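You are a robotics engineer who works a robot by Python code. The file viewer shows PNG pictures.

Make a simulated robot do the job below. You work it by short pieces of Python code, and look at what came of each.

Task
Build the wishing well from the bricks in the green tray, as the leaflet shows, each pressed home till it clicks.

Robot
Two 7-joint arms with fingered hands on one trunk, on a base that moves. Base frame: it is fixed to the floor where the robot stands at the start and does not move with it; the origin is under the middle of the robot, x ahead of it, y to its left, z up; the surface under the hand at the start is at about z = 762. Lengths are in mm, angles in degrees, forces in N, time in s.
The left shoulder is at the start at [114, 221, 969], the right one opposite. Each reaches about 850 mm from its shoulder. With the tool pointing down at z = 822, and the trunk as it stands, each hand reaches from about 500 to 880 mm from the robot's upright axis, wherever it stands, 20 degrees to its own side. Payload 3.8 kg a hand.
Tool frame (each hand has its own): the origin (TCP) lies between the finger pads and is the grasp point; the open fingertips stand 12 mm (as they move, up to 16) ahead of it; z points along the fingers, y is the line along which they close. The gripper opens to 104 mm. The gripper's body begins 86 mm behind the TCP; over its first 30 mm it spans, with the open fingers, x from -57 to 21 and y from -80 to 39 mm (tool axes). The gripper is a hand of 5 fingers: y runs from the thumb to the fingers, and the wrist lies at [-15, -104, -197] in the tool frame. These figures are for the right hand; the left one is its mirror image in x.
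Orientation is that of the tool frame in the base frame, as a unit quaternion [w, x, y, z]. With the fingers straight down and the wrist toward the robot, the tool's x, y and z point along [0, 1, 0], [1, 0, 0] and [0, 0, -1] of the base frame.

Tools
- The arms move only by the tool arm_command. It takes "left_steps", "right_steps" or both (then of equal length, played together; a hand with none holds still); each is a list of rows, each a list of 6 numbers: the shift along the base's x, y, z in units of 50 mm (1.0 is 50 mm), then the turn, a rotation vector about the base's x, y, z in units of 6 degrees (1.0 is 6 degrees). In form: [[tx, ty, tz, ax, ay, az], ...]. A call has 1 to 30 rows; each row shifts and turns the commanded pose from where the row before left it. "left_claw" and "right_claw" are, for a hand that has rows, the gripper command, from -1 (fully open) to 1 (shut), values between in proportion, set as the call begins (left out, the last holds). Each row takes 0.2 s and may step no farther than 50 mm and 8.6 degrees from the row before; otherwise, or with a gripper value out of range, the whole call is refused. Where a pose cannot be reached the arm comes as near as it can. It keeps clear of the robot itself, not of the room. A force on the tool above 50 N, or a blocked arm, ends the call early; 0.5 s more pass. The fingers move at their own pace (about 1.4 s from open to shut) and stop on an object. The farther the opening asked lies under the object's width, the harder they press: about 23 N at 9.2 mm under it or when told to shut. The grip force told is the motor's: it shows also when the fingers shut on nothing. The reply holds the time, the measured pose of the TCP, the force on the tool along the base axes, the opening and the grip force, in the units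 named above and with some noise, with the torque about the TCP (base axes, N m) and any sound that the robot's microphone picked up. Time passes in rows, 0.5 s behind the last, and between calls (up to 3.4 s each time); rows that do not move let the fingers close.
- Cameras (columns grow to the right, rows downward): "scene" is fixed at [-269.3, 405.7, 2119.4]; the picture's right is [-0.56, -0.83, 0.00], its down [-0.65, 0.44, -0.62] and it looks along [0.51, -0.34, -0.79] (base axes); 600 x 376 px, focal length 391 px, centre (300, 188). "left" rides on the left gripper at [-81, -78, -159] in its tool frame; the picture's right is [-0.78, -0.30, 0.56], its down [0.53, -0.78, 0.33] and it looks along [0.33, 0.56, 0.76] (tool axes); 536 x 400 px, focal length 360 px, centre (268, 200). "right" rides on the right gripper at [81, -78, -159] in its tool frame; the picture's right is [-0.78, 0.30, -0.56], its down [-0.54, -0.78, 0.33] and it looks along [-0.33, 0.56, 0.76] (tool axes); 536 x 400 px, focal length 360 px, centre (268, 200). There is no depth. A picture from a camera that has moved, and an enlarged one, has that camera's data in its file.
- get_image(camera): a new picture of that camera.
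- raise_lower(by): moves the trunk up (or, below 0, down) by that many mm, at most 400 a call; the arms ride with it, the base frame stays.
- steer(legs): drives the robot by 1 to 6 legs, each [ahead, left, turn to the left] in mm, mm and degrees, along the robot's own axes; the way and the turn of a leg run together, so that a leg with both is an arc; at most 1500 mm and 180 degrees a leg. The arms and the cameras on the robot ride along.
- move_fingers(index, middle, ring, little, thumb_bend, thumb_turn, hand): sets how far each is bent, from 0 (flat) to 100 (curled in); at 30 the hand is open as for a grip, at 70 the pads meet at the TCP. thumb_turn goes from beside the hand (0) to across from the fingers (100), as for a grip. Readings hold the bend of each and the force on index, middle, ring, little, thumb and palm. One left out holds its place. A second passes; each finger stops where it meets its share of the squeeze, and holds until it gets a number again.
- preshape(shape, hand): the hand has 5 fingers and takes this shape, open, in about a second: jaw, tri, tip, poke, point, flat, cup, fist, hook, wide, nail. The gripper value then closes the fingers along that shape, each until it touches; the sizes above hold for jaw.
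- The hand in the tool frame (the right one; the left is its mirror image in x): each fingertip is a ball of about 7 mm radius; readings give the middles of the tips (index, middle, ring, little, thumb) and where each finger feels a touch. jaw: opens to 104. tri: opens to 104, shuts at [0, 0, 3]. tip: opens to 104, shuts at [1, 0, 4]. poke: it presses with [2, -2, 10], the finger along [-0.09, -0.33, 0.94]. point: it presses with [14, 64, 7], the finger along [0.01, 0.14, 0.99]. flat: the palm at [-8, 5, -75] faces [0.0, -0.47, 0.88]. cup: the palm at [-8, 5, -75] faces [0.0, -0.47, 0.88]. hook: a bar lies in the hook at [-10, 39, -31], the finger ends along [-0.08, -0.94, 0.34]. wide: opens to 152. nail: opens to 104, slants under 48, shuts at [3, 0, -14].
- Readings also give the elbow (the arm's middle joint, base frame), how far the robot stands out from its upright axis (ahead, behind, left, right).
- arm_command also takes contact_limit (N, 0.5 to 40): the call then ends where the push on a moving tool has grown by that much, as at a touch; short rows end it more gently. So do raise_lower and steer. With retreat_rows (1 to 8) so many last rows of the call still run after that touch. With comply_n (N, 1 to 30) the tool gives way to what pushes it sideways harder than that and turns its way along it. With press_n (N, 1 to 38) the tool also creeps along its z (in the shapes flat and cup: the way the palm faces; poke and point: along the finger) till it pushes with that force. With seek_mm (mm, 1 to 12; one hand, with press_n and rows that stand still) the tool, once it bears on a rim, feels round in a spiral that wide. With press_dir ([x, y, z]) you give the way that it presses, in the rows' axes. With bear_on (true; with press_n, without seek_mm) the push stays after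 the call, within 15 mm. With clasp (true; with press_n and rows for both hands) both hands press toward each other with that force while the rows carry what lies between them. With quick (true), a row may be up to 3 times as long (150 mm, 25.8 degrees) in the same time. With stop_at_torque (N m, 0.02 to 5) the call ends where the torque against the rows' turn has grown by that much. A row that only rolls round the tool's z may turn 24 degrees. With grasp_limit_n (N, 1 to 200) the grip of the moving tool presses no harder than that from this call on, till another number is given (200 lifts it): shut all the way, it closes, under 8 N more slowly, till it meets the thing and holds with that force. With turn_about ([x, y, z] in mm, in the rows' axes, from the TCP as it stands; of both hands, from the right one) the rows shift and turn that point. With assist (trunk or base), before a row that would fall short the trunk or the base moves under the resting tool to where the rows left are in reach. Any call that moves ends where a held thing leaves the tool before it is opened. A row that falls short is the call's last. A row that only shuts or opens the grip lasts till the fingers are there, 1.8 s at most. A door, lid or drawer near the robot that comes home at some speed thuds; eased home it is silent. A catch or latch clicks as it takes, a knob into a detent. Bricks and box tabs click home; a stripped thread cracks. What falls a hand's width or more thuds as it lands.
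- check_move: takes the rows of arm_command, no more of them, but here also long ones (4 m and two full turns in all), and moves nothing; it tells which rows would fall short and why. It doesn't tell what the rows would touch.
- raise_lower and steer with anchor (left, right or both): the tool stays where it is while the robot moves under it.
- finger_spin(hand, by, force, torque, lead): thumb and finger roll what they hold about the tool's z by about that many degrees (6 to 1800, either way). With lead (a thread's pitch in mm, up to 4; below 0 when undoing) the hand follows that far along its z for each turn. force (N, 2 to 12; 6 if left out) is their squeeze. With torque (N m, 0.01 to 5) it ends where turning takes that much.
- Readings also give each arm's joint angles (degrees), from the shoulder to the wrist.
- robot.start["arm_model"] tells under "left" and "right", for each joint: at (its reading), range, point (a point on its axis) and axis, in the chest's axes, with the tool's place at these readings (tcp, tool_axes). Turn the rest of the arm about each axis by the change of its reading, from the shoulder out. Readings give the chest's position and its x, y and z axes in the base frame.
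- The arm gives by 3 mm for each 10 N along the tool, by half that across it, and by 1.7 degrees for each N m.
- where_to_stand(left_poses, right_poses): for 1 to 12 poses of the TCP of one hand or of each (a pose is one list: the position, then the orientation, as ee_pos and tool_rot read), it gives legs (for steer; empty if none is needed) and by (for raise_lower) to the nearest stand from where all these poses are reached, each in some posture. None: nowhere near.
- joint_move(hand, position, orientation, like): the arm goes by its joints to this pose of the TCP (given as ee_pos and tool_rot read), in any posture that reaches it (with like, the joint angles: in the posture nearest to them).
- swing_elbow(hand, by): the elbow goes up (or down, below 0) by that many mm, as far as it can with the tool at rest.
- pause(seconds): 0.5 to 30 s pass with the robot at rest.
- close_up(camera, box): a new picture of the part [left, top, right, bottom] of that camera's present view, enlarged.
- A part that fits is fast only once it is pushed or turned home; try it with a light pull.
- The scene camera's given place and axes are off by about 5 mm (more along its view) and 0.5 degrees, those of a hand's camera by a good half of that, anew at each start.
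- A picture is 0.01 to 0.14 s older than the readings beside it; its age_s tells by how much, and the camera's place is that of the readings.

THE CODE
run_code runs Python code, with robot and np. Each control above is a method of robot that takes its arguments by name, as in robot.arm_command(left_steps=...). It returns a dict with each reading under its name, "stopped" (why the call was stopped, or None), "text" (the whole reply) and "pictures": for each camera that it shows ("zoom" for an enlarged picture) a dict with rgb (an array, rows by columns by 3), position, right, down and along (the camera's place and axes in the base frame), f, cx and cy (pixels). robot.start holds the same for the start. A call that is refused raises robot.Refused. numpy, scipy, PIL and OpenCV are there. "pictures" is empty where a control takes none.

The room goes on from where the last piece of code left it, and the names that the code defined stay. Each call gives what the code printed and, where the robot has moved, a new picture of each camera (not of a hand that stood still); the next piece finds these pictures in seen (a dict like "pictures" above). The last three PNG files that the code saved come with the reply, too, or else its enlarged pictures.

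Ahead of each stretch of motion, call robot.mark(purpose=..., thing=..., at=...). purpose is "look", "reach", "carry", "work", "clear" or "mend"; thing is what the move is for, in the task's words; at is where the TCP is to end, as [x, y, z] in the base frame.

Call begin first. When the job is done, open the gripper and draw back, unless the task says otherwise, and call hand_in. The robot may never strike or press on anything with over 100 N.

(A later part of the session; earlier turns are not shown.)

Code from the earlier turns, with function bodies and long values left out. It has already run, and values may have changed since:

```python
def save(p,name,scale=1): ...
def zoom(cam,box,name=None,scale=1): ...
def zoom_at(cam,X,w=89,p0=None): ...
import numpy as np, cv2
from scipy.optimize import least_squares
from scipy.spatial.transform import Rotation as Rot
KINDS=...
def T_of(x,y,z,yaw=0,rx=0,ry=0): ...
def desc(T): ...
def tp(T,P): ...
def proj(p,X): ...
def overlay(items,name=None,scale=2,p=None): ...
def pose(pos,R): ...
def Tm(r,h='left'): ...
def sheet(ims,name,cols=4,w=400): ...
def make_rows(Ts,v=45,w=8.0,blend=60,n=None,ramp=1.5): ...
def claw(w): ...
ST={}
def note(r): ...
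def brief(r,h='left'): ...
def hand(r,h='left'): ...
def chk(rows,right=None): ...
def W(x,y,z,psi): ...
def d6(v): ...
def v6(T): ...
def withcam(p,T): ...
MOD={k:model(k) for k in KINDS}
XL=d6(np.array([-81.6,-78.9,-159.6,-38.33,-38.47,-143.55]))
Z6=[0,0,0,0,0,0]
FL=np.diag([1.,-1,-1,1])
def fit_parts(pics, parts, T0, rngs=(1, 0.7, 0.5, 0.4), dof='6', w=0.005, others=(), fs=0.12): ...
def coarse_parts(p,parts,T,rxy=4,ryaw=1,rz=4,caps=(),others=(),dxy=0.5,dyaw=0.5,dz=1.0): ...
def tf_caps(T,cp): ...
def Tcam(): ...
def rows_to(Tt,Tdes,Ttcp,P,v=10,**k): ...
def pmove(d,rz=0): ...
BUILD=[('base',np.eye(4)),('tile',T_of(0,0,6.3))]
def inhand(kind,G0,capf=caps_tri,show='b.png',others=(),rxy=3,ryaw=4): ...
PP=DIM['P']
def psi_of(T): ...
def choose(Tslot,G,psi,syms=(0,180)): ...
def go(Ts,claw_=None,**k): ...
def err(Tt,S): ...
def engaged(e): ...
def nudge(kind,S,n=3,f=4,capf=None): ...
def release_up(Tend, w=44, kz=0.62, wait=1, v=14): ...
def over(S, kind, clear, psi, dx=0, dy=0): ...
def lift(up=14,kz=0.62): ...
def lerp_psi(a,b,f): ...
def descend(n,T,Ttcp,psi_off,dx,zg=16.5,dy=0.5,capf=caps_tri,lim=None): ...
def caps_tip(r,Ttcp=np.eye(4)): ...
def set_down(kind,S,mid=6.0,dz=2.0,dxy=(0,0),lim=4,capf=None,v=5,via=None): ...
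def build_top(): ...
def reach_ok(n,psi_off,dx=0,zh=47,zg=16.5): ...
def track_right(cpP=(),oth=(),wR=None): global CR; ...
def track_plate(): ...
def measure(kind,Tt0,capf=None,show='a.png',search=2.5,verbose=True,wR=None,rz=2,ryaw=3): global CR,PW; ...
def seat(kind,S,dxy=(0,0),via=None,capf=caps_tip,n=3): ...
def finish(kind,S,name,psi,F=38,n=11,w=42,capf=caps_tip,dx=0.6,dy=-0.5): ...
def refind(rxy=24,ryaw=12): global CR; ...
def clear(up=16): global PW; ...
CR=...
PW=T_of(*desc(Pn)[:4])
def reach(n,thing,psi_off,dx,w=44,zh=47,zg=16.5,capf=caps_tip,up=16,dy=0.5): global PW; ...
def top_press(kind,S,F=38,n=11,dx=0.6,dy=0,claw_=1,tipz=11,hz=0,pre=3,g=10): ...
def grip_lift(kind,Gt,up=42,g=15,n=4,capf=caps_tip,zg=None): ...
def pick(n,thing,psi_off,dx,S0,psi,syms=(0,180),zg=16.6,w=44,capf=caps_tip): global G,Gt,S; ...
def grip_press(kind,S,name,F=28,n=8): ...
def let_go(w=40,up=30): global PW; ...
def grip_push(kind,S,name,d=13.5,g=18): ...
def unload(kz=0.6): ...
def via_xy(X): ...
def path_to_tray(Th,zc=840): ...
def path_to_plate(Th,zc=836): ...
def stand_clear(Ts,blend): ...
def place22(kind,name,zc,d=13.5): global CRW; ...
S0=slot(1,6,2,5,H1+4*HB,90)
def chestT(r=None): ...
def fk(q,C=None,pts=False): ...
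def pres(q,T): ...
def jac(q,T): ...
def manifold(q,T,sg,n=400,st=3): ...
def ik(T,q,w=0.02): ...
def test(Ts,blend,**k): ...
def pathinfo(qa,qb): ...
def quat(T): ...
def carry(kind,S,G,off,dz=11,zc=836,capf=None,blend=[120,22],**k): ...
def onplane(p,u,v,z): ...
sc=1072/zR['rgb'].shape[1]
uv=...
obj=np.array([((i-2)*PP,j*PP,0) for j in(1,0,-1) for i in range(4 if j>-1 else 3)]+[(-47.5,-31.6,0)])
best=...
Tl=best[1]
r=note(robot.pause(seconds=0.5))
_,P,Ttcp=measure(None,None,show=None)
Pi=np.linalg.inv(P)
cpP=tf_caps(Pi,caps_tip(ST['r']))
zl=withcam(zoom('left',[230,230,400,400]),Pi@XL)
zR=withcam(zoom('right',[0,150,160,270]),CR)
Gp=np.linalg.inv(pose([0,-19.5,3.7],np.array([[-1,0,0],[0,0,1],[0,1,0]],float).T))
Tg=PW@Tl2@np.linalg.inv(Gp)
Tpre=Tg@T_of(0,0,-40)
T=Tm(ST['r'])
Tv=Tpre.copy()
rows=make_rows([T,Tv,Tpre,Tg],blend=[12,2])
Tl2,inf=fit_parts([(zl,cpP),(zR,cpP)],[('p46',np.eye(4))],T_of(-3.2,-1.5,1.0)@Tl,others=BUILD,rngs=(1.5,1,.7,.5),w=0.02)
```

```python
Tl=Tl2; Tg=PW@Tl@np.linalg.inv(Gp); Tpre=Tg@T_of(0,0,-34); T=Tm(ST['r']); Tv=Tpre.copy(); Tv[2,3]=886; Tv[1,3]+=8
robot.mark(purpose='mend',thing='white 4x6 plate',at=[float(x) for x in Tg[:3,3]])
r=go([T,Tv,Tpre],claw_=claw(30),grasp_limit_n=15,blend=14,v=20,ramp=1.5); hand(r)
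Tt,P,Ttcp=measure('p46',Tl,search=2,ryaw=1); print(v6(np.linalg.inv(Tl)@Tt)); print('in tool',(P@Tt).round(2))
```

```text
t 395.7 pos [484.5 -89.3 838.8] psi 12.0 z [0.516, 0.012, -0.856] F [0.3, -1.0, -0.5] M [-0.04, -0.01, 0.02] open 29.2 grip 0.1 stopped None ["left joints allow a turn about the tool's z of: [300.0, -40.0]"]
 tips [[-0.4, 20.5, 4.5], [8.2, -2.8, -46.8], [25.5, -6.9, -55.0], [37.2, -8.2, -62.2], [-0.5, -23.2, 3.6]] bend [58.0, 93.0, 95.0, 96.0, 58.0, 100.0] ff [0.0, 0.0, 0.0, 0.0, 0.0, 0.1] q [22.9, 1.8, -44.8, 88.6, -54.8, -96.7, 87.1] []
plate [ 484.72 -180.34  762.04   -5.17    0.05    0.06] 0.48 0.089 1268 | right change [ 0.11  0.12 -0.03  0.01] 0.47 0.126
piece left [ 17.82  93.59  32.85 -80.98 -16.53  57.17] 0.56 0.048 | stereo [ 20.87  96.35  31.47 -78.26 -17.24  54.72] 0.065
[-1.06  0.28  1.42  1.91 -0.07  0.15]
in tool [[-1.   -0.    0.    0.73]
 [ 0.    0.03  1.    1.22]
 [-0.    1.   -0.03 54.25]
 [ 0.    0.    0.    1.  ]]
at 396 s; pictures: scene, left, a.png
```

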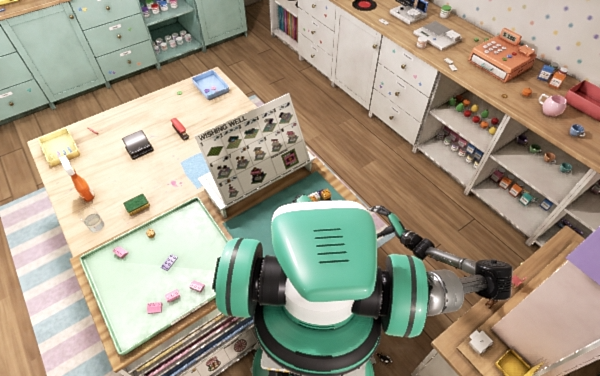

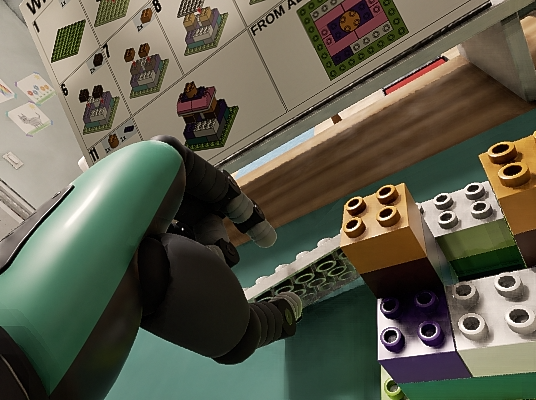

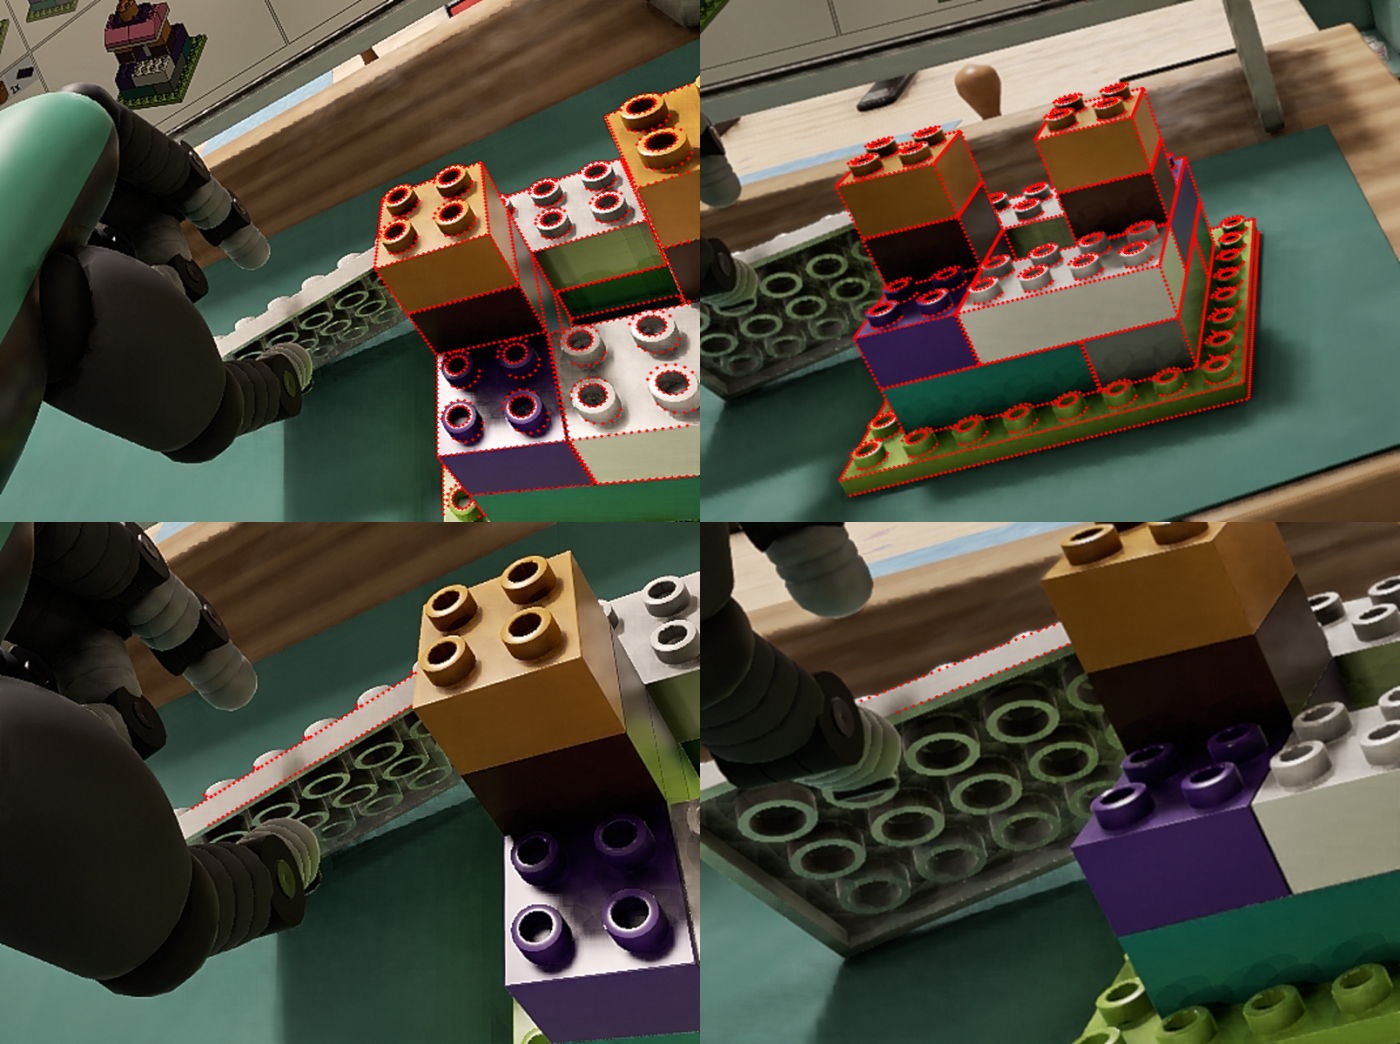

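```python
Tg=Ttcp@P@Tl@np.linalg.inv(Gp)@T_of(0,0.8,0)
r=go([Ttcp,Tg],v=11,ramp=1); hand(r)
if np.linalg.norm(r['left_ft_force'])<2.5:
    r=note(robot.arm_command(left_steps=[Z6]*4,left_claw=1,grasp_limit_n=9)); brief(r); hand(r)
Tt,P,Ttcp=measure('p46',Tl,search=2,ryaw=1); print(v6(np.linalg.inv(Tl)@Tt)); print('in tool',(P@Tt).round(2))
```

```text
t 397.1 pos [507.  -86.9 810.8] psi 12.1 z [0.523, 0.008, -0.853] F [0.0, -0.5, -0.6] M [-0.01, -0.06, 0.01] open 29.2 grip 0.0 stopped None ["left joints allow a turn about the tool's z of: [290.0, -50.0]"]
 tips [[-0.4, 20.5, 4.5], [8.2, -2.8, -46.8], [25.5, -6.9, -55.0], [37.2, -8.2, -62.2], [-0.5, -23.2, 3.6]] bend [58.0, 93.0, 95.0, 96.0, 58.0, 100.0] ff [0.0, 0.0, 0.1, 0.0, 0.0, 0.1] q [23.4, 2.5, -43.4, 82.8, -54.0, -92.0, 91.2] []
t 399.4 pos [507.9 -86.  811.5] psi 12.2 z [0.522, 0.007, -0.853] F [0.15, 0.95, 0.46] M [-0.04, -0.03, 0.04] open 0.0 grip 4.9 stopped None ["left joints allow a turn about the tool's z of: [290.0, -50.0]"]
 tips [[-1.9, 4.3, 4.6], [7.8, -2.9, -58.5], [25.3, -6.6, -63.3], [37.0, -5.9, -69.4], [0.0, -13.5, 2.6]] bend [68.0, 100.0, 100.0, 100.0, 67.0, 100.0] ff [12.1, 0.1, 0.0, 0.0, 9.6, 0.1] q [23.5, 2.5, -43.4, 82.8, -54.0, -92.0, 91.3] [('left_touch', [[-3.7, 1.3, 1.0], None, None, None, [-0.8, -7.6, 3.6]])]
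plate [ 483.69 -181.74  761.57   -4.99   -0.01   -0.01] 0.51 0.092 1112 | right change [-0.89 -2.18 -0.02  0.14] 0.48 0.125
piece left [ 21.08  94.58  25.48 -83.67 -17.98  66.35] 0.07 0.083 | stereo [  9.6  130.49  17.93 -91.11 -11.38  79.9 ] 0.109
[-37.95   7.92  -6.08 -22.34   5.73  -6.56]
in tool [[ -0.99  -0.09  -0.12  36.02]
 [ -0.08  -0.39   0.92 -12.77]
 [ -0.13   0.92   0.38  25.4 ]
 [  0.     0.     0.     1.  ]]
at 399 s; pictures: scene, left, a.png
```

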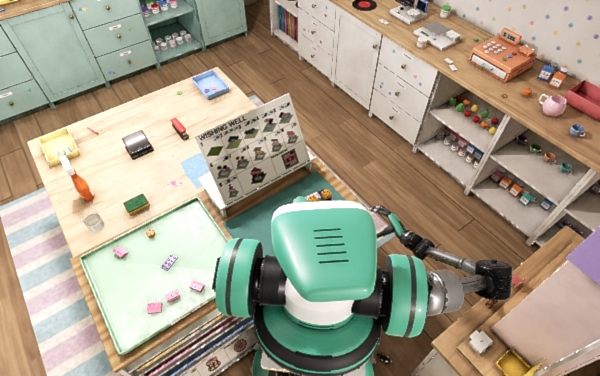

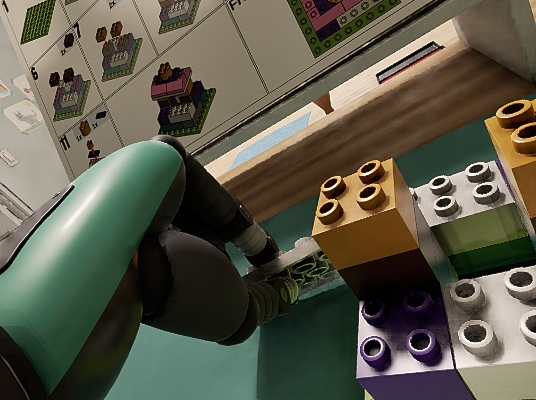

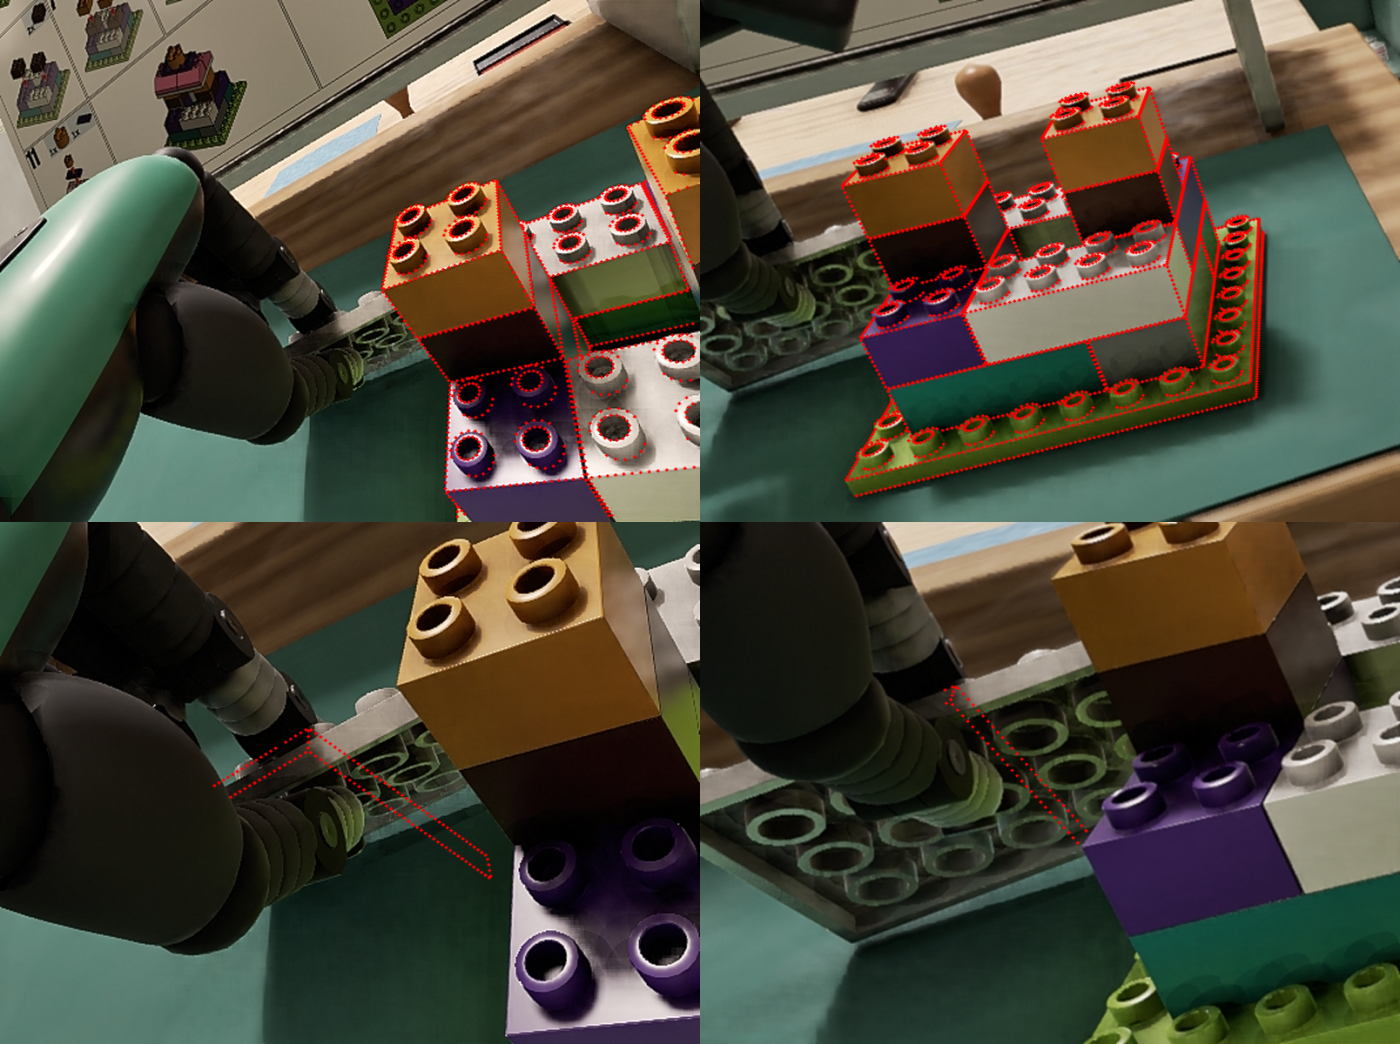

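```python
KINDS['p46u']=KINDS['p46']; M_=MOD['p46'].copy(); M_[M_[:,12]==1,9:12]=[0,0,-1]
ring=[[ (i-2)*PP+rr*np.cos(t),j*PP+rr*np.sin(t),0,-np.sin(t),np.cos(t),0,0,0,-1,0,0,0,3] for i in range(5) for j in(-1,0,1) for rr in(6.55,4.9) for t in np.arange(16)*np.pi/8]
MOD['p46u']=np.vstack([M_,ring])
def fit_under(T0,ranges=(-6,-3,0,3,6)):
    r=ST['r']; Pi=np.linalg.inv(ST['P']); cpP=tf_caps(Pi,caps_tip(r))
    pL=withcam(robot.get_image(camera='left')['pictures']['left'],Pi@XL)
    zl=withcam(zoom_at('left',T0[:3,3],w=180,p0=pL),Pi@XL); zR=withcam(zoom('right',[0,150,160,270]),CR); me=[('p46u',np.eye(4))]; res=[]
    for a in ranges:
        T1,s=coarse_parts(zR,me,T0@T_of(0,-16,0)@T_of(0,0,0,0,a,0)@T_of(0,16,0),4,3,0,cpP,BUILD,dxy=0.8,dyaw=1.5); res.append((s,a,T1))
    s,a,T1=max(res,key=lambda x:x[0]); print([(x[0],x[1]) for x in res])
    T,inf=fit_parts([(zl,cpP),(zR,cpP)],me,T1,others=BUILD,rngs=(2,1.5,1,.7,.5),w=0.02)
    sheet([overlay(inf['items'],p=zl,scale=1.5),overlay(inf['items'],p=zR,scale=1.5)],'a.png',2,700); print(T.round(2),inf['rms']); return T
Tl3=fit_under(T_of(0,2,0)@Tl)
print(tp(Tl3,[[a,b,0] for a in(-47.6,47.6) for b in(-31.7,31.7)])); print((ST['P']@Tl3).round(2))
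```

```text
[(0.176, -6), (0.182, -3), (0.197, 0), (0.281, 3), (0.289, 6)]
[[ 0.26  0.58  0.77 24.65]
 [-0.96  0.11  0.24 99.71]
 [ 0.05 -0.81  0.59 27.72]
 [ 0.    0.    0.    1.  ]] 0.133
[[ -6.02 142.17  50.67]
 [ 30.89 149.12  -0.41]
 [ 18.41  50.3   55.84]
 [ 55.32  57.25   4.76]]
[[-1.    0.03 -0.01  1.76]
 [-0.01  0.09  1.   -3.24]
 [ 0.04  1.   -0.09 23.24]
 [ 0.    0.    0.    1.  ]]
at 399 s; pictures: a.png
```

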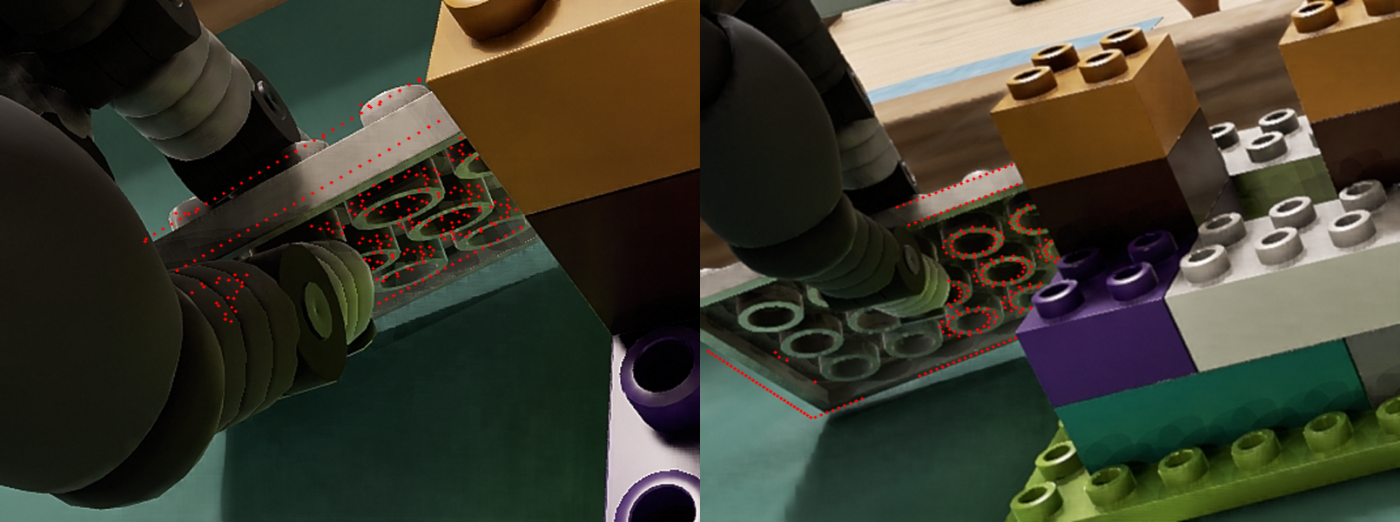

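```python
Pi=np.linalg.inv(ST['P'])
zl=withcam(zoom('left',[230,215,364,315]),Pi@XL); zR=withcam(zoom('right',[0,175,107,255]),CR)
save(zl,'a.png',2); save(zR,'b.png',2)
for z_ in(zl,zR): print((proj(z_,tp(Tl,[((i-2)*PP,j*PP,0) for j in(-1,0,1) for i in range(5)]))*2).round(0).tolist())
```

```text
[[33.0, 706.0], [209.0, 602.0], [395.0, 492.0], [592.0, 376.0], [800.0, 254.0], [168.0, 732.0], [338.0, 635.0], [516.0, 532.0], [703.0, 425.0], [901.0, 311.0], [289.0, 755.0], [452.0, 664.0], [623.0, 568.0], [802.0, 467.0], [991.0, 362.0]]
[[165.0, 467.0], [323.0, 403.0], [479.0, 340.0], [631.0, 278.0], [781.0, 217.0], [259.0, 539.0], [411.0, 476.0], [561.0, 415.0], [707.0, 354.0], [852.0, 295.0], [347.0, 606.0], [493.0, 545.0], [637.0, 485.0], [778.0, 426.0], [917.0, 367.0]]
at 399 s; pictures: a.png, b.png
```

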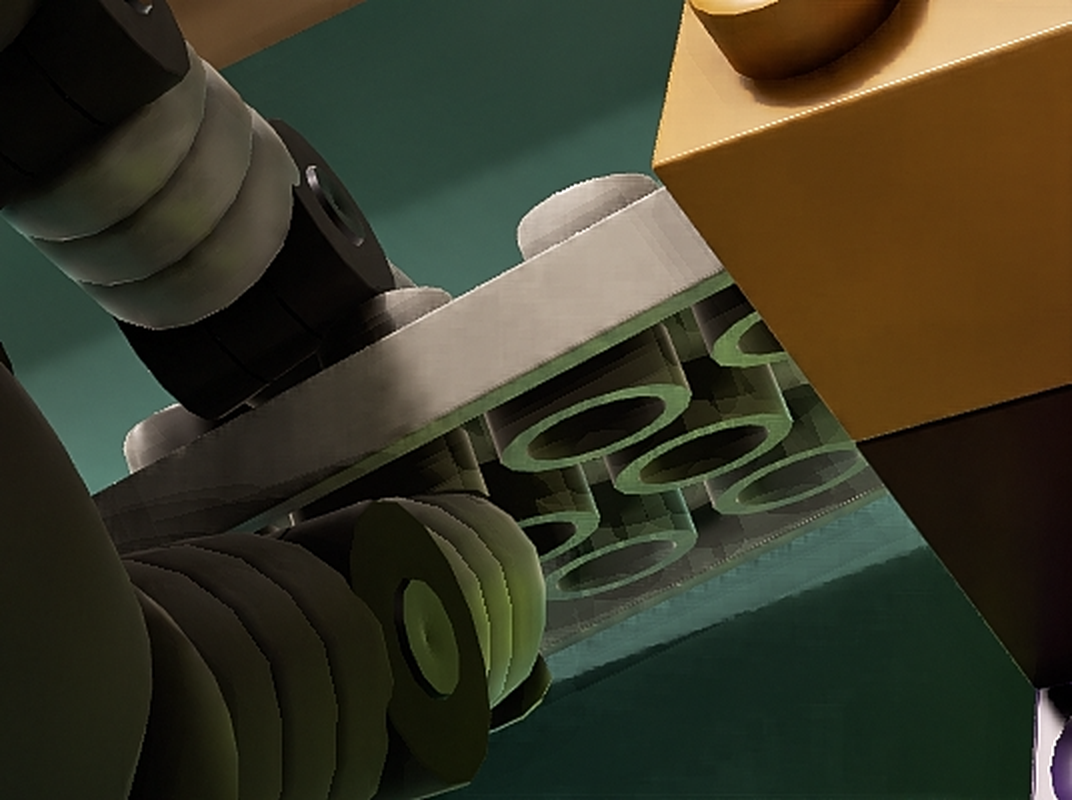

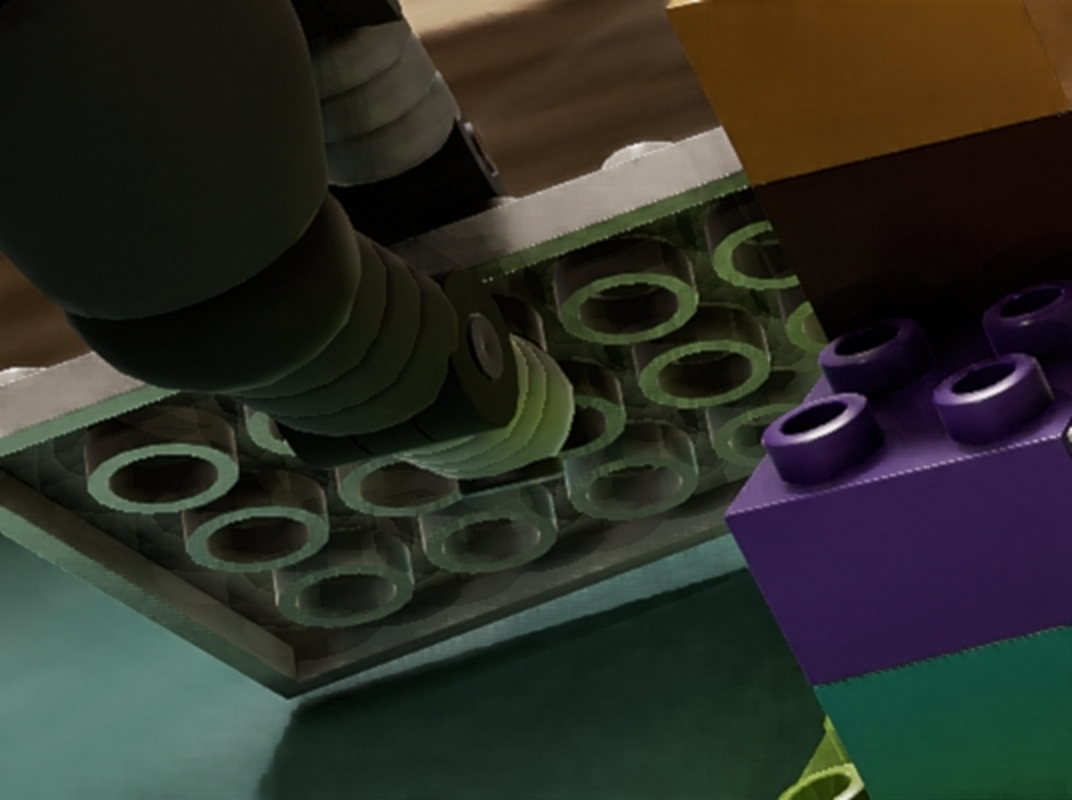

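```python
tb=lambda i,j:((i-2)*PP,j*PP,0)
oL=np.array([tb(3,-1),tb(3,0),tb(2,1),tb(3,1)]); uL=np.array([(594,428),(702,454),(620,563),(790,480)])/2
oR=np.array([tb(0,-1),tb(0,0),tb(0,1),tb(1,1),tb(2,1),tb(3,-1),tb(3,0),(-47.5,31.6,0)]); uR=np.array([(164,477),(257,538),(344,594),(489,539),(631,484),(627,308),(703,373),(288,697)])/2
o=least_squares(lambda q:np.r_[(proj(zl,tp(Tl@d6(q),oL))-uL).ravel(),(proj(zR,tp(Tl@d6(q),oR))-uR).ravel()],np.zeros(6)); Tl3=Tl@d6(o.x); print(o.x,np.abs(o.fun).max())
print(Tl3.round(2)); print(tp(Tl3,[[a,b,0] for a in(-47.6,47.6) for b in(-31.7,31.7)])); Gh=ST['P']@Tl3; print(Gh.round(2))
```

```text
[-1.34  1.49 -0.16  4.7   3.87 -1.01] 3.42057418263164
[[ 0.18  0.59  0.79 20.13]
 [-0.98  0.06  0.18 96.28]
 [ 0.06 -0.81  0.58 29.61]
 [ 0.    0.    0.    1.  ]]
[[ -7.03 141.23  52.23]
 [ 30.07 144.76   0.94]
 [ 10.2   47.8   58.28]
 [ 47.3   51.33   6.99]]
[[-1.   -0.02 -0.07 -0.61]
 [-0.07  0.08  0.99 -6.84]
 [-0.01  1.   -0.08 19.1 ]
 [ 0.    0.    0.    1.  ]]
at 399 s; pictures: none, as the robot has not moved
```

```python
ex=np.array([0,-94.7,10.]); ex/=np.linalg.norm(ex); ey=np.array([np.cos(np.radians(55)),0,-np.sin(np.radians(55))]); ey-=ex*(ey@ex); ey/=np.linalg.norm(ey); ez=np.cross(ex,ey)
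Tdes=pose(np.array([44,56,11.7])-47.6*ex-31.7*ey,np.array([ex,ey,ez]).T); print(tp(Tdes,[[a,b,0] for a in(-47.6,47.6) for b in(-31.7,31.7)]))
Ttcp,P=ST['Ttcp'],ST['P']
_,Tn=rows_to(Tl3,Tdes,Ttcp,P); _,Tm1=rows_to(Tl3,T_of(0.5,1,6)@Tl3,Ttcp,P)
r=go([Ttcp,Tm1,Tn],v=5,w=3,blend=3,ramp=1); hand(r)
_,P,Ttcp=measure(None,None,show=None); Tnow=np.linalg.inv(P)@Gh; print(tp(Tnow,[[a,b,0] for a in(-47.6,47.6) for b in(-31.7,31.7)]))
Pi=np.linalg.inv(P); zl=withcam(zoom('left',[200,190,400,340]),Pi@XL); zR=withcam(zoom('right',[0,150,160,270]),CR); cpP=tf_caps(Pi,caps_tip(r))
sheet([overlay([(z_,'p46u',MOD['p46u'],Tnow,BUILD,cpP)],scale=1.5) for z_ in(zl,zR)],'a.png',2,700)
```

```text
[[  7.5  156.12  53.26]
 [ 44.   150.67   1.7 ]
 [  7.5   61.44  63.25]
 [ 44.    56.    11.7 ]]
t 401.1 pos [514.3 -75.3 813.8] psi 3.0 z [0.497, -0.119, -0.859] F [0.0, 0.4, 0.2] M [-0.01, 0.01, -0.02] open 0.0 grip 3.9 stopped None ["left joints allow a turn about the tool's z of: [300.0, -80.0]"]
 tips [[-1.9, 4.3, 4.6], [7.9, -2.6, -56.1], [24.4, -5.2, -61.5], [36.2, -7.0, -68.1], [0.0, -13.5, 2.6]] bend [68.0, 99.0, 100.0, 100.0, 67.0, 100.0] ff [8.4, 0.0, 0.0, 0.0, 5.9, 0.0] q [20.5, 13.2, -45.2, 94.4, -46.2, -84.5, 89.2] [('left_touch', [[-2.9, 2.5, 3.8], None, None, None, [-1.4, -7.6, 2.8]])]
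plate [ 484.31 -183.59  761.46   -4.57    0.19    0.02] 0.49 0.091 1013 | right change [-0.43 -0.53 -0.06  0.42] 0.46 0.126
[[  8.75 156.36  53.76]
 [ 44.89 150.69   1.98]
 [  8.22  61.69  63.77]
 [ 44.36  56.02  11.99]]
at 401 s; pictures: scene, left, a.png
```

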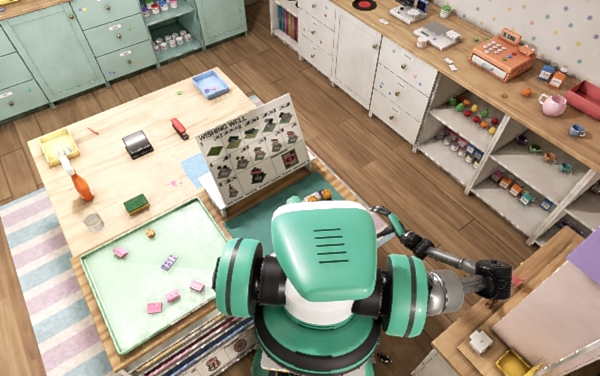

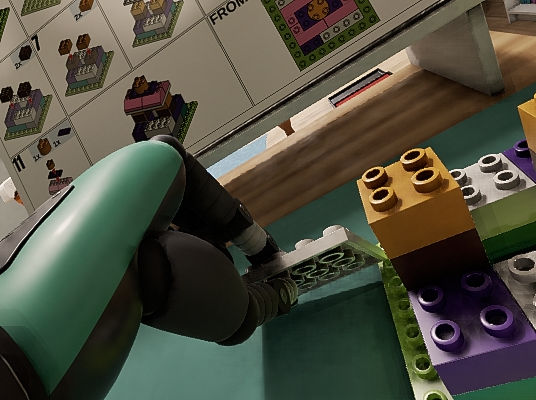

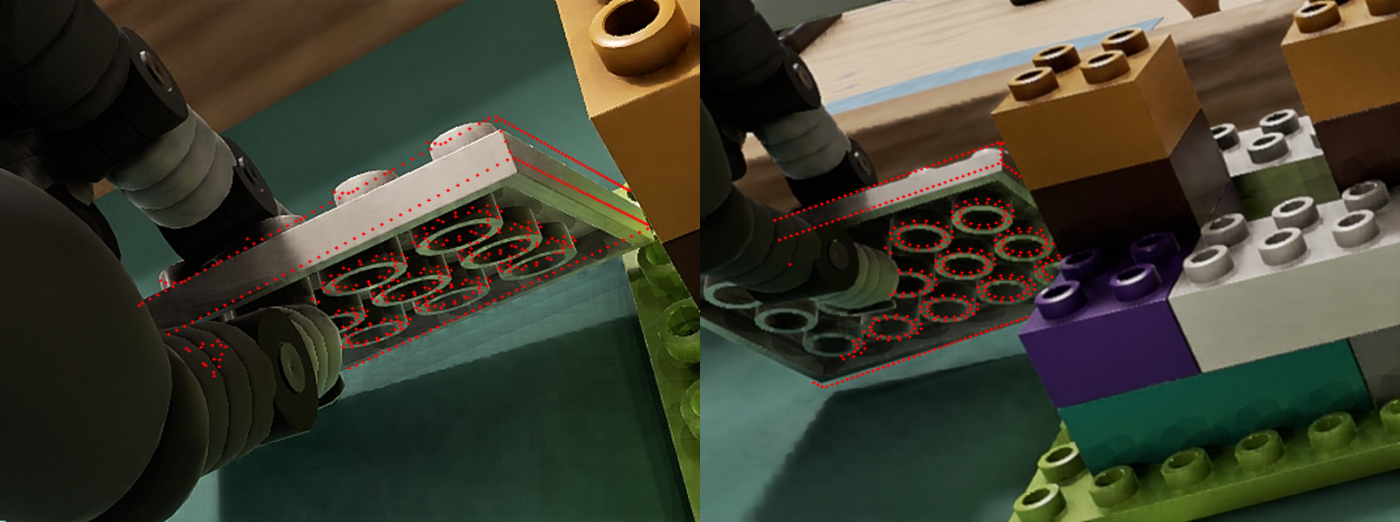

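```python
T=Tm(ST['r']); T1=T.copy(); T1[2,3]-=2.0
r=note(robot.arm_command(left_steps=[[0,0,-2/50,0,0,0]])); brief(r)
c=tp(PW,[12,103,27]); Te=W(c[0],c[1],c[2],desc(PW)[3]); T=Tm(r)
rows=make_rows([T,Te],n=7,ramp=1)
r=note(robot.arm_command(left_steps=rows,left_claw=claw(84))); brief(r); hand(r)
```

```text
t 401.5 pos [515.7 -74.7 811.4] psi 3.0 z [0.498, -0.121, -0.858] F [0.6, 0.5, 0.8] M [-0.01, -0.03, -0.03] open 0.0 grip 4.2 stopped None ["left joints allow a turn about the tool's z of: [300.0, -80.0]"]
t 403.4 pos [503.2 -81.5 789. ] psi -4.5 z [0.004, -0.002, -1.0] F [-0.1, -0.9, -0.7] M [0.03, 0.02, -0.01] open 86.8 grip 0.1 stopped None ["left joints allow a turn about the tool's z of: [170.0, -90.0]"]
 tips [[-0.1, 49.4, 4.0], [7.9, -3.2, -47.4], [24.5, -5.7, -56.8], [37.0, -7.9, -62.6], [0.0, -51.6, 2.6]] bend [37.0, 93.0, 96.0, 97.0, 35.0, 98.0] ff [0.1, 0.0, 0.1, 0.0, 0.0, 0.0] q [28.7, 12.5, -37.5, 91.2, -11.3, -90.4, 69.8] []
at 403 s; pictures: scene, left
```

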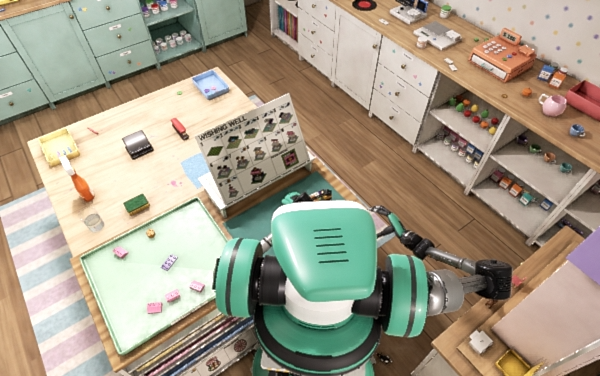

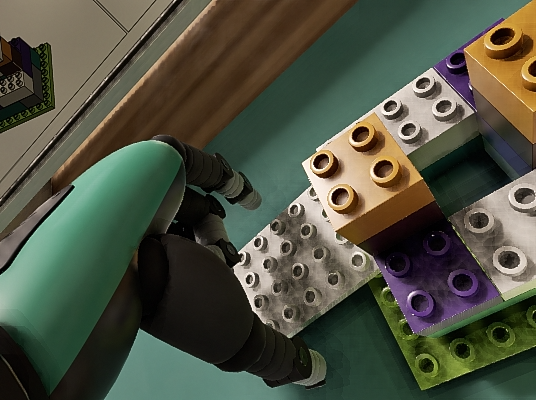

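```python
T0_=pose([12.3,103,5.3],np.array([ex,[1,0,0],np.cross(ex,[1,0,0])]).T)
Tt,P,Ttcp=measure('p46',T0_,search=6,ryaw=6); print(tp(Tt,[[a,b,0] for a in(-47.6,0,47.6) for b in(-31.7,31.7)])); print((P@Tt).round(2))
```

```text
plate [ 483.28 -182.86  762.72   -4.46    0.08    0.12] 0.47 0.096 1321 | right change [ 0.09  0.2   0.06 -0.06] 0.44 0.125
piece left [ 14.91 100.     5.77 -84.39  -6.85  -0.02] 0.42 0.068 | stereo [ 14.93 100.11   5.67 -84.34  -6.69   0.03] 0.091
[[-21.31 144.05   0.54]
 [ 41.78 150.26  -0.22]
 [-16.61  97.     6.05]
 [ 46.48 103.22   5.29]
 [-11.91  49.96  11.57]
 [ 51.18  56.17  10.81]]
[[-0.99  0.1   0.11 -1.07]
 [ 0.1   1.    0.01  2.23]
 [-0.11  0.02 -0.99 22.7 ]
 [ 0.    0.    0.    1.  ]]
at 403 s; pictures: a.png
```

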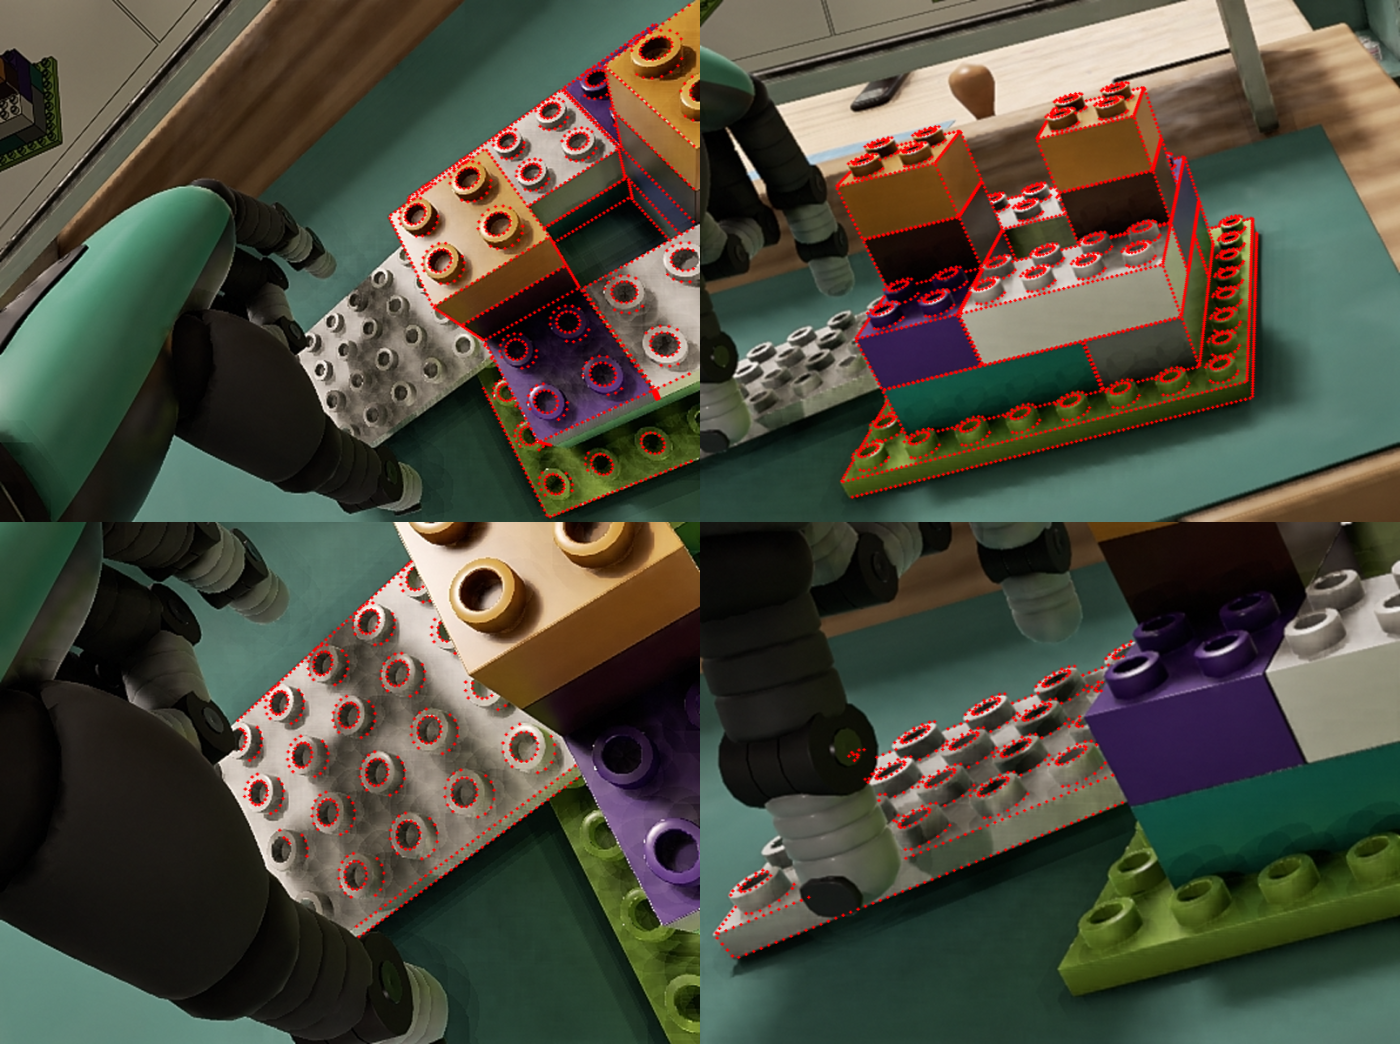

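```python
t_=np.array(ST['r']['left_fingertips']); mid=(t_[0,1]+t_[4,1])/2
Gd=pose([0,mid,7.2],np.diag([-1.,1,-1])); Tg=Ttcp@P@Tt@np.linalg.inv(Gd); Tu=Tg@T_of(0,0,-9)
robot.mark(purpose='reach',thing='white 4x6 plate',at=[float(x) for x in Tg[:3,3]])
r=go([Ttcp,Tu,Tg],v=6,w=4,blend=3,ramp=1); hand(r)
Tt,P,Ttcp=measure('p46',Tt); Gt=P@Tt; print(Gt.round(2))
if 5.5<Gt[2,3]<8.6 and abs(Gt[1,3]-mid)<3:
    r=note(robot.arm_command(left_steps=[Z6]*4,left_claw=1,grasp_limit_n=12)); brief(r); hand(r)
    Tt,P,Ttcp=measure('p46',Tt); G=P@Tt; print(G.round(2))
```

```text
t 404.9 pos [506.8 -83.9 773.7] psi 1.2 z [-0.014, -0.112, -0.994] F [-0.1, 0.8, -0.3] M [0.01, 0.01, -0.01] open 84.9 grip 0.1 stopped None ["left joints allow a turn about the tool's z of: [180.0, -100.0]"]
 tips [[-0.1, 49.4, 4.0], [7.9, -3.2, -47.4], [25.2, -7.3, -54.7], [36.5, -7.8, -60.9], [0.4, -49.7, 2.8]] bend [37.0, 93.0, 95.0, 96.0, 37.0, 98.0] ff [0.2, 0.1, 0.0, 0.0, 0.0, 0.0] q [25.6, 11.9, -34.7, 90.6, -12.2, -85.9, 76.5] []
plate [ 482.93 -182.24  761.15   -4.5     0.19    0.14] 0.46 0.087 1162 | right change [ 0.12 -0.05 -0.02  0.02] 0.47 0.126
piece left [ 14.87  99.99   5.7  -84.31  -6.84   0.05] 0.46 0.074 | stereo [ 14.84 100.08   5.74 -84.25  -6.62   0.08] 0.092
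[[-1.    0.    0.    0.22]
 [ 0.    1.   -0.   -0.93]
 [-0.   -0.   -1.    6.94]
 [ 0.    0.    0.    1.  ]]
t 407.0 pos [507.1 -83.8 774.2] psi 1.2 z [-0.013, -0.113, -0.993] F [0.11, 0.15, 0.53] M [0.0, -0.09, 0.03] open 57.4 grip 12.2 stopped None ["left joints allow a turn about the tool's z of: [180.0, -100.0]"]
 tips [[0.2, 32.8, 4.5], [8.7, -2.5, -55.3], [25.4, -6.6, -61.8], [35.8, -6.6, -67.6], [0.3, -40.3, 3.4]] bend [50.0, 98.0, 100.0, 100.0, 46.0, 100.0] ff [12.1, 0.0, 0.0, 0.0, 10.8, 0.0] q [25.6, 11.9, -34.7, 90.7, -12.2, -85.9, 76.5] [('left_touch', [[0.7, 29.5, 5.2], None, None, None, [-0.1, -35.2, 2.7]])]
plate [ 482.74 -182.34  761.87   -4.51    0.16    0.14] 0.44 0.086 1144 | right change [-0.04 -0.1  -0.01  0.03] 0.48 0.126
piece left [ 13.08 100.59   6.07 -86.04  -7.48  -0.26] 0.45 0.073 | stereo [ 13.01 100.68   6.17 -85.92  -7.16  -0.17] 0.091
[[-1.   -0.03  0.01  0.62]
 [-0.03  1.   -0.01 -3.18]
 [-0.01 -0.01 -1.    6.26]
 [ 0.    0.    0.    1.  ]]
at 407 s; pictures: scene, left, a.png
```

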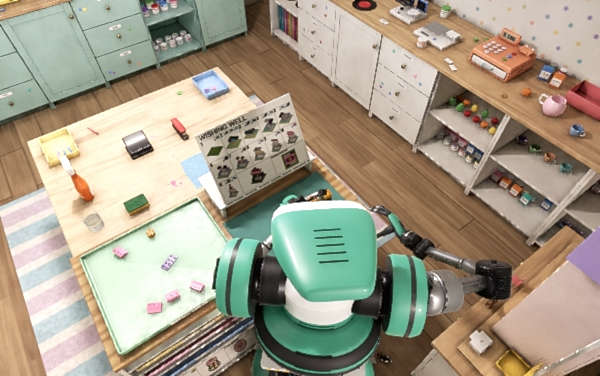

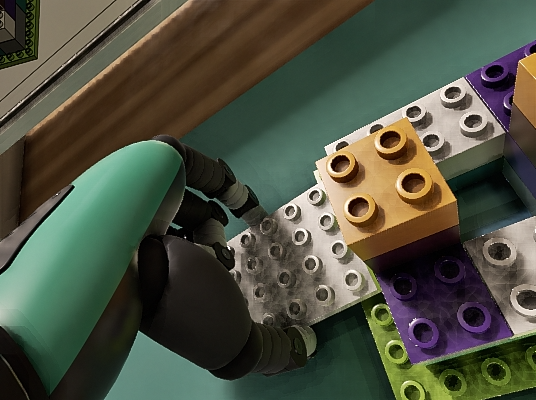

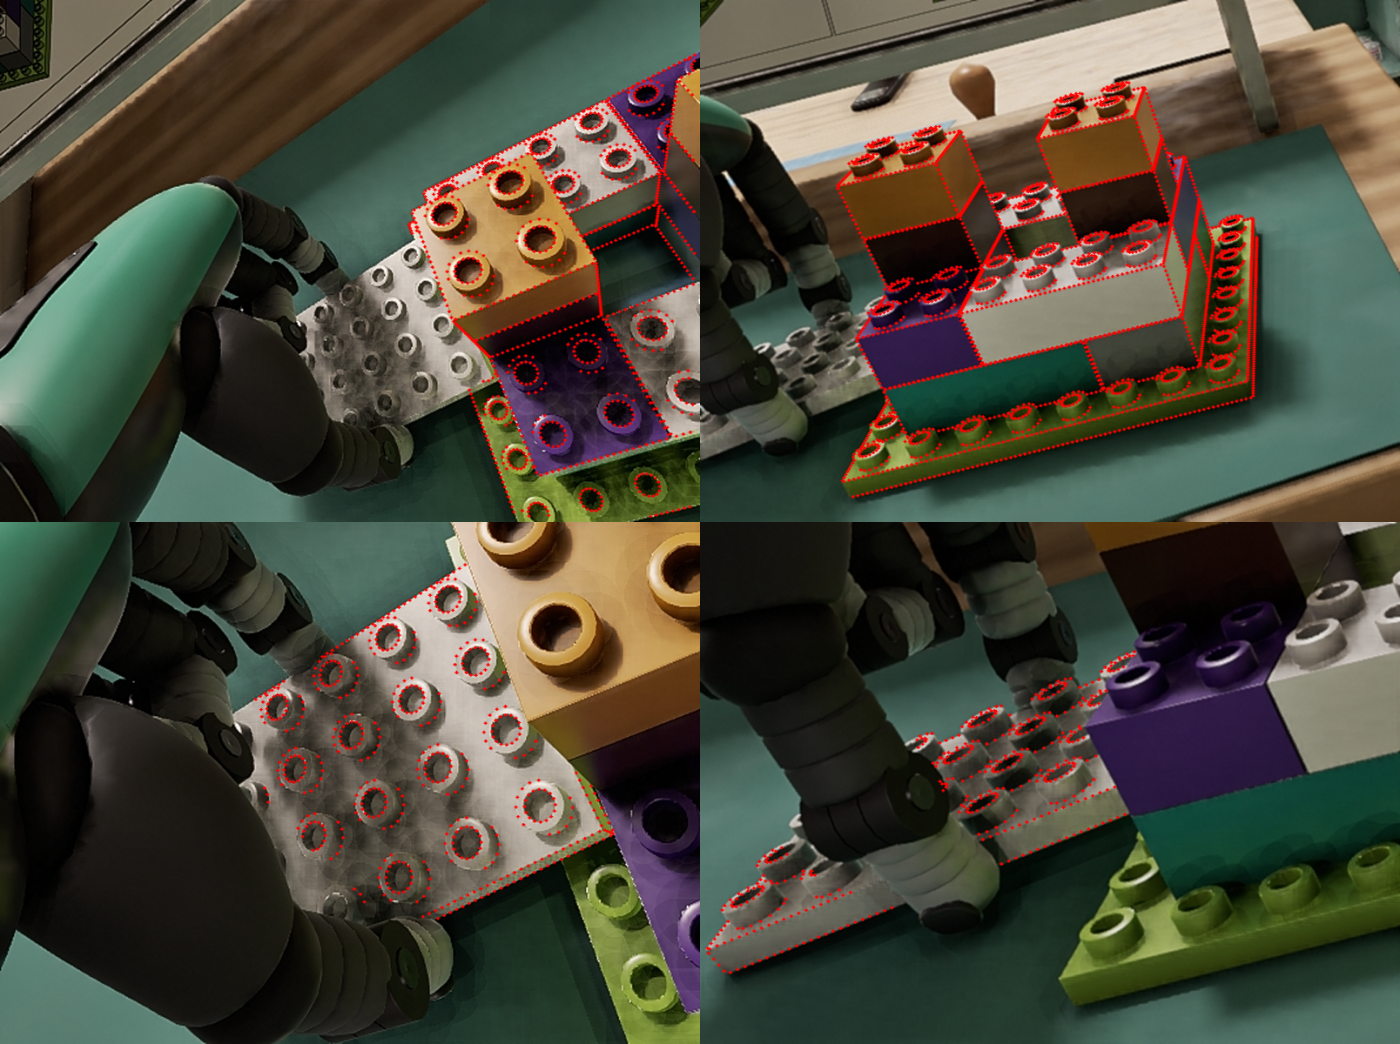

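```python
robot.mark(purpose='carry',thing=ST['thing'],at=ST['dest'])
r=note(robot.arm_command(left_steps=[pmove([0,2,4]),pmove([0,4,8]),pmove([0,2,8])])); brief(r); hand(r)
G=inhand('p46',G,capf=caps_tip,rxy=3)
if r['stopped'] is None and G[2,3]<8:
    S=choose(S0,G,-5); Th=PW@T_of(0,0,10)@S@np.linalg.inv(G); T=Tm(r); Tc=Th.copy(); Tc[2,3]+=13; Tb=Tc.copy(); Tb[:2,3]=T[:2,3]+[0,4]
    r=go([T,Tb,Tc,Th],blend=[18,10],ramp=1.5,v=30); hand(r)
    Tt,P,Ttcp=measure('p46',np.linalg.inv(PW)@Tcam()@G,search=4,ryaw=4); e=err(Tt,S); print('err',e,ST['ok'],'in hand',desc(FL@P@Tt))
```

```text
t 408.1 pos [508.9 -76.4 794.6] psi 1.1 z [-0.014, -0.112, -0.994] F [-0.2, -0.2, -0.9] M [0.0, 0.04, -0.04] open 57.4 grip 11.9 stopped None ["left joints allow a turn about the tool's z of: [200.0, -120.0]"]
 tips [[0.2, 32.8, 4.5], [7.6, -1.8, -59.2], [25.8, -3.0, -66.4], [37.5, -4.7, -70.8], [0.3, -40.3, 3.4]] bend [50.0, 100.0, 100.0, 100.0, 46.0, 100.0] ff [11.4, 0.0, 0.0, 0.0, 11.4, 0.1] q [25.3, 13.0, -33.5, 94.7, -11.3, -88.9, 74.8] [('left_touch', [[0.1, 29.0, 3.9], None, None, None, [0.4, -35.1, 2.9]])]
in hand [  0.54   3.25  -6.39 178.18  -0.46   0.83] score 0.516 0.064 619 [0.06 0.08 0.12 0.12 0.12 0.05]
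t 410.2 pos [ 484.5 -183.4  862.7] psi -2.6 z [-0.005, 0.017, -1.0] F [-0.4, 0.5, 0.3] M [-0.03, 0.02, 0.0] open 56.8 grip 11.5 stopped None ["left joints allow a turn about the tool's z of: [140.0, -50.0]"]
 tips [[0.2, 32.8, 4.5], [7.6, -1.8, -59.2], [25.8, -3.0, -66.4], [37.5, -4.7, -70.8], [-0.1, -39.4, 2.4]] bend [50.0, 100.0, 100.0, 100.0, 46.0, 99.0] ff [10.6, 0.0, 0.1, 0.0, 10.5, 0.0] q [47.6, -1.4, -43.1, 72.9, -9.1, -97.9, 73.1] [('left_touch', [[-0.6, 29.3, 3.8], None, None, None, [-0.4, -35.2, 3.1]])]
plate [ 482.34 -183.05  762.12   -4.54   -0.1     0.19] 0.49 0.110 1284 | right change [-0.28 -0.25  0.11  0.  ] 0.47 0.124
piece left [ -2.33   0.68  93.21 -88.64   0.07  -0.2 ] 0.52 0.068 | stereo [ -2.4    0.65  93.33 -88.6    0.13  -0.12] 0.084
err [-2.4   0.65 10.58  1.4   0.13 -0.12] True in hand [  0.24   3.24  -6.48 179.54  -0.33   0.92]
at 410 s; pictures: scene, left, b.png, a.png
```

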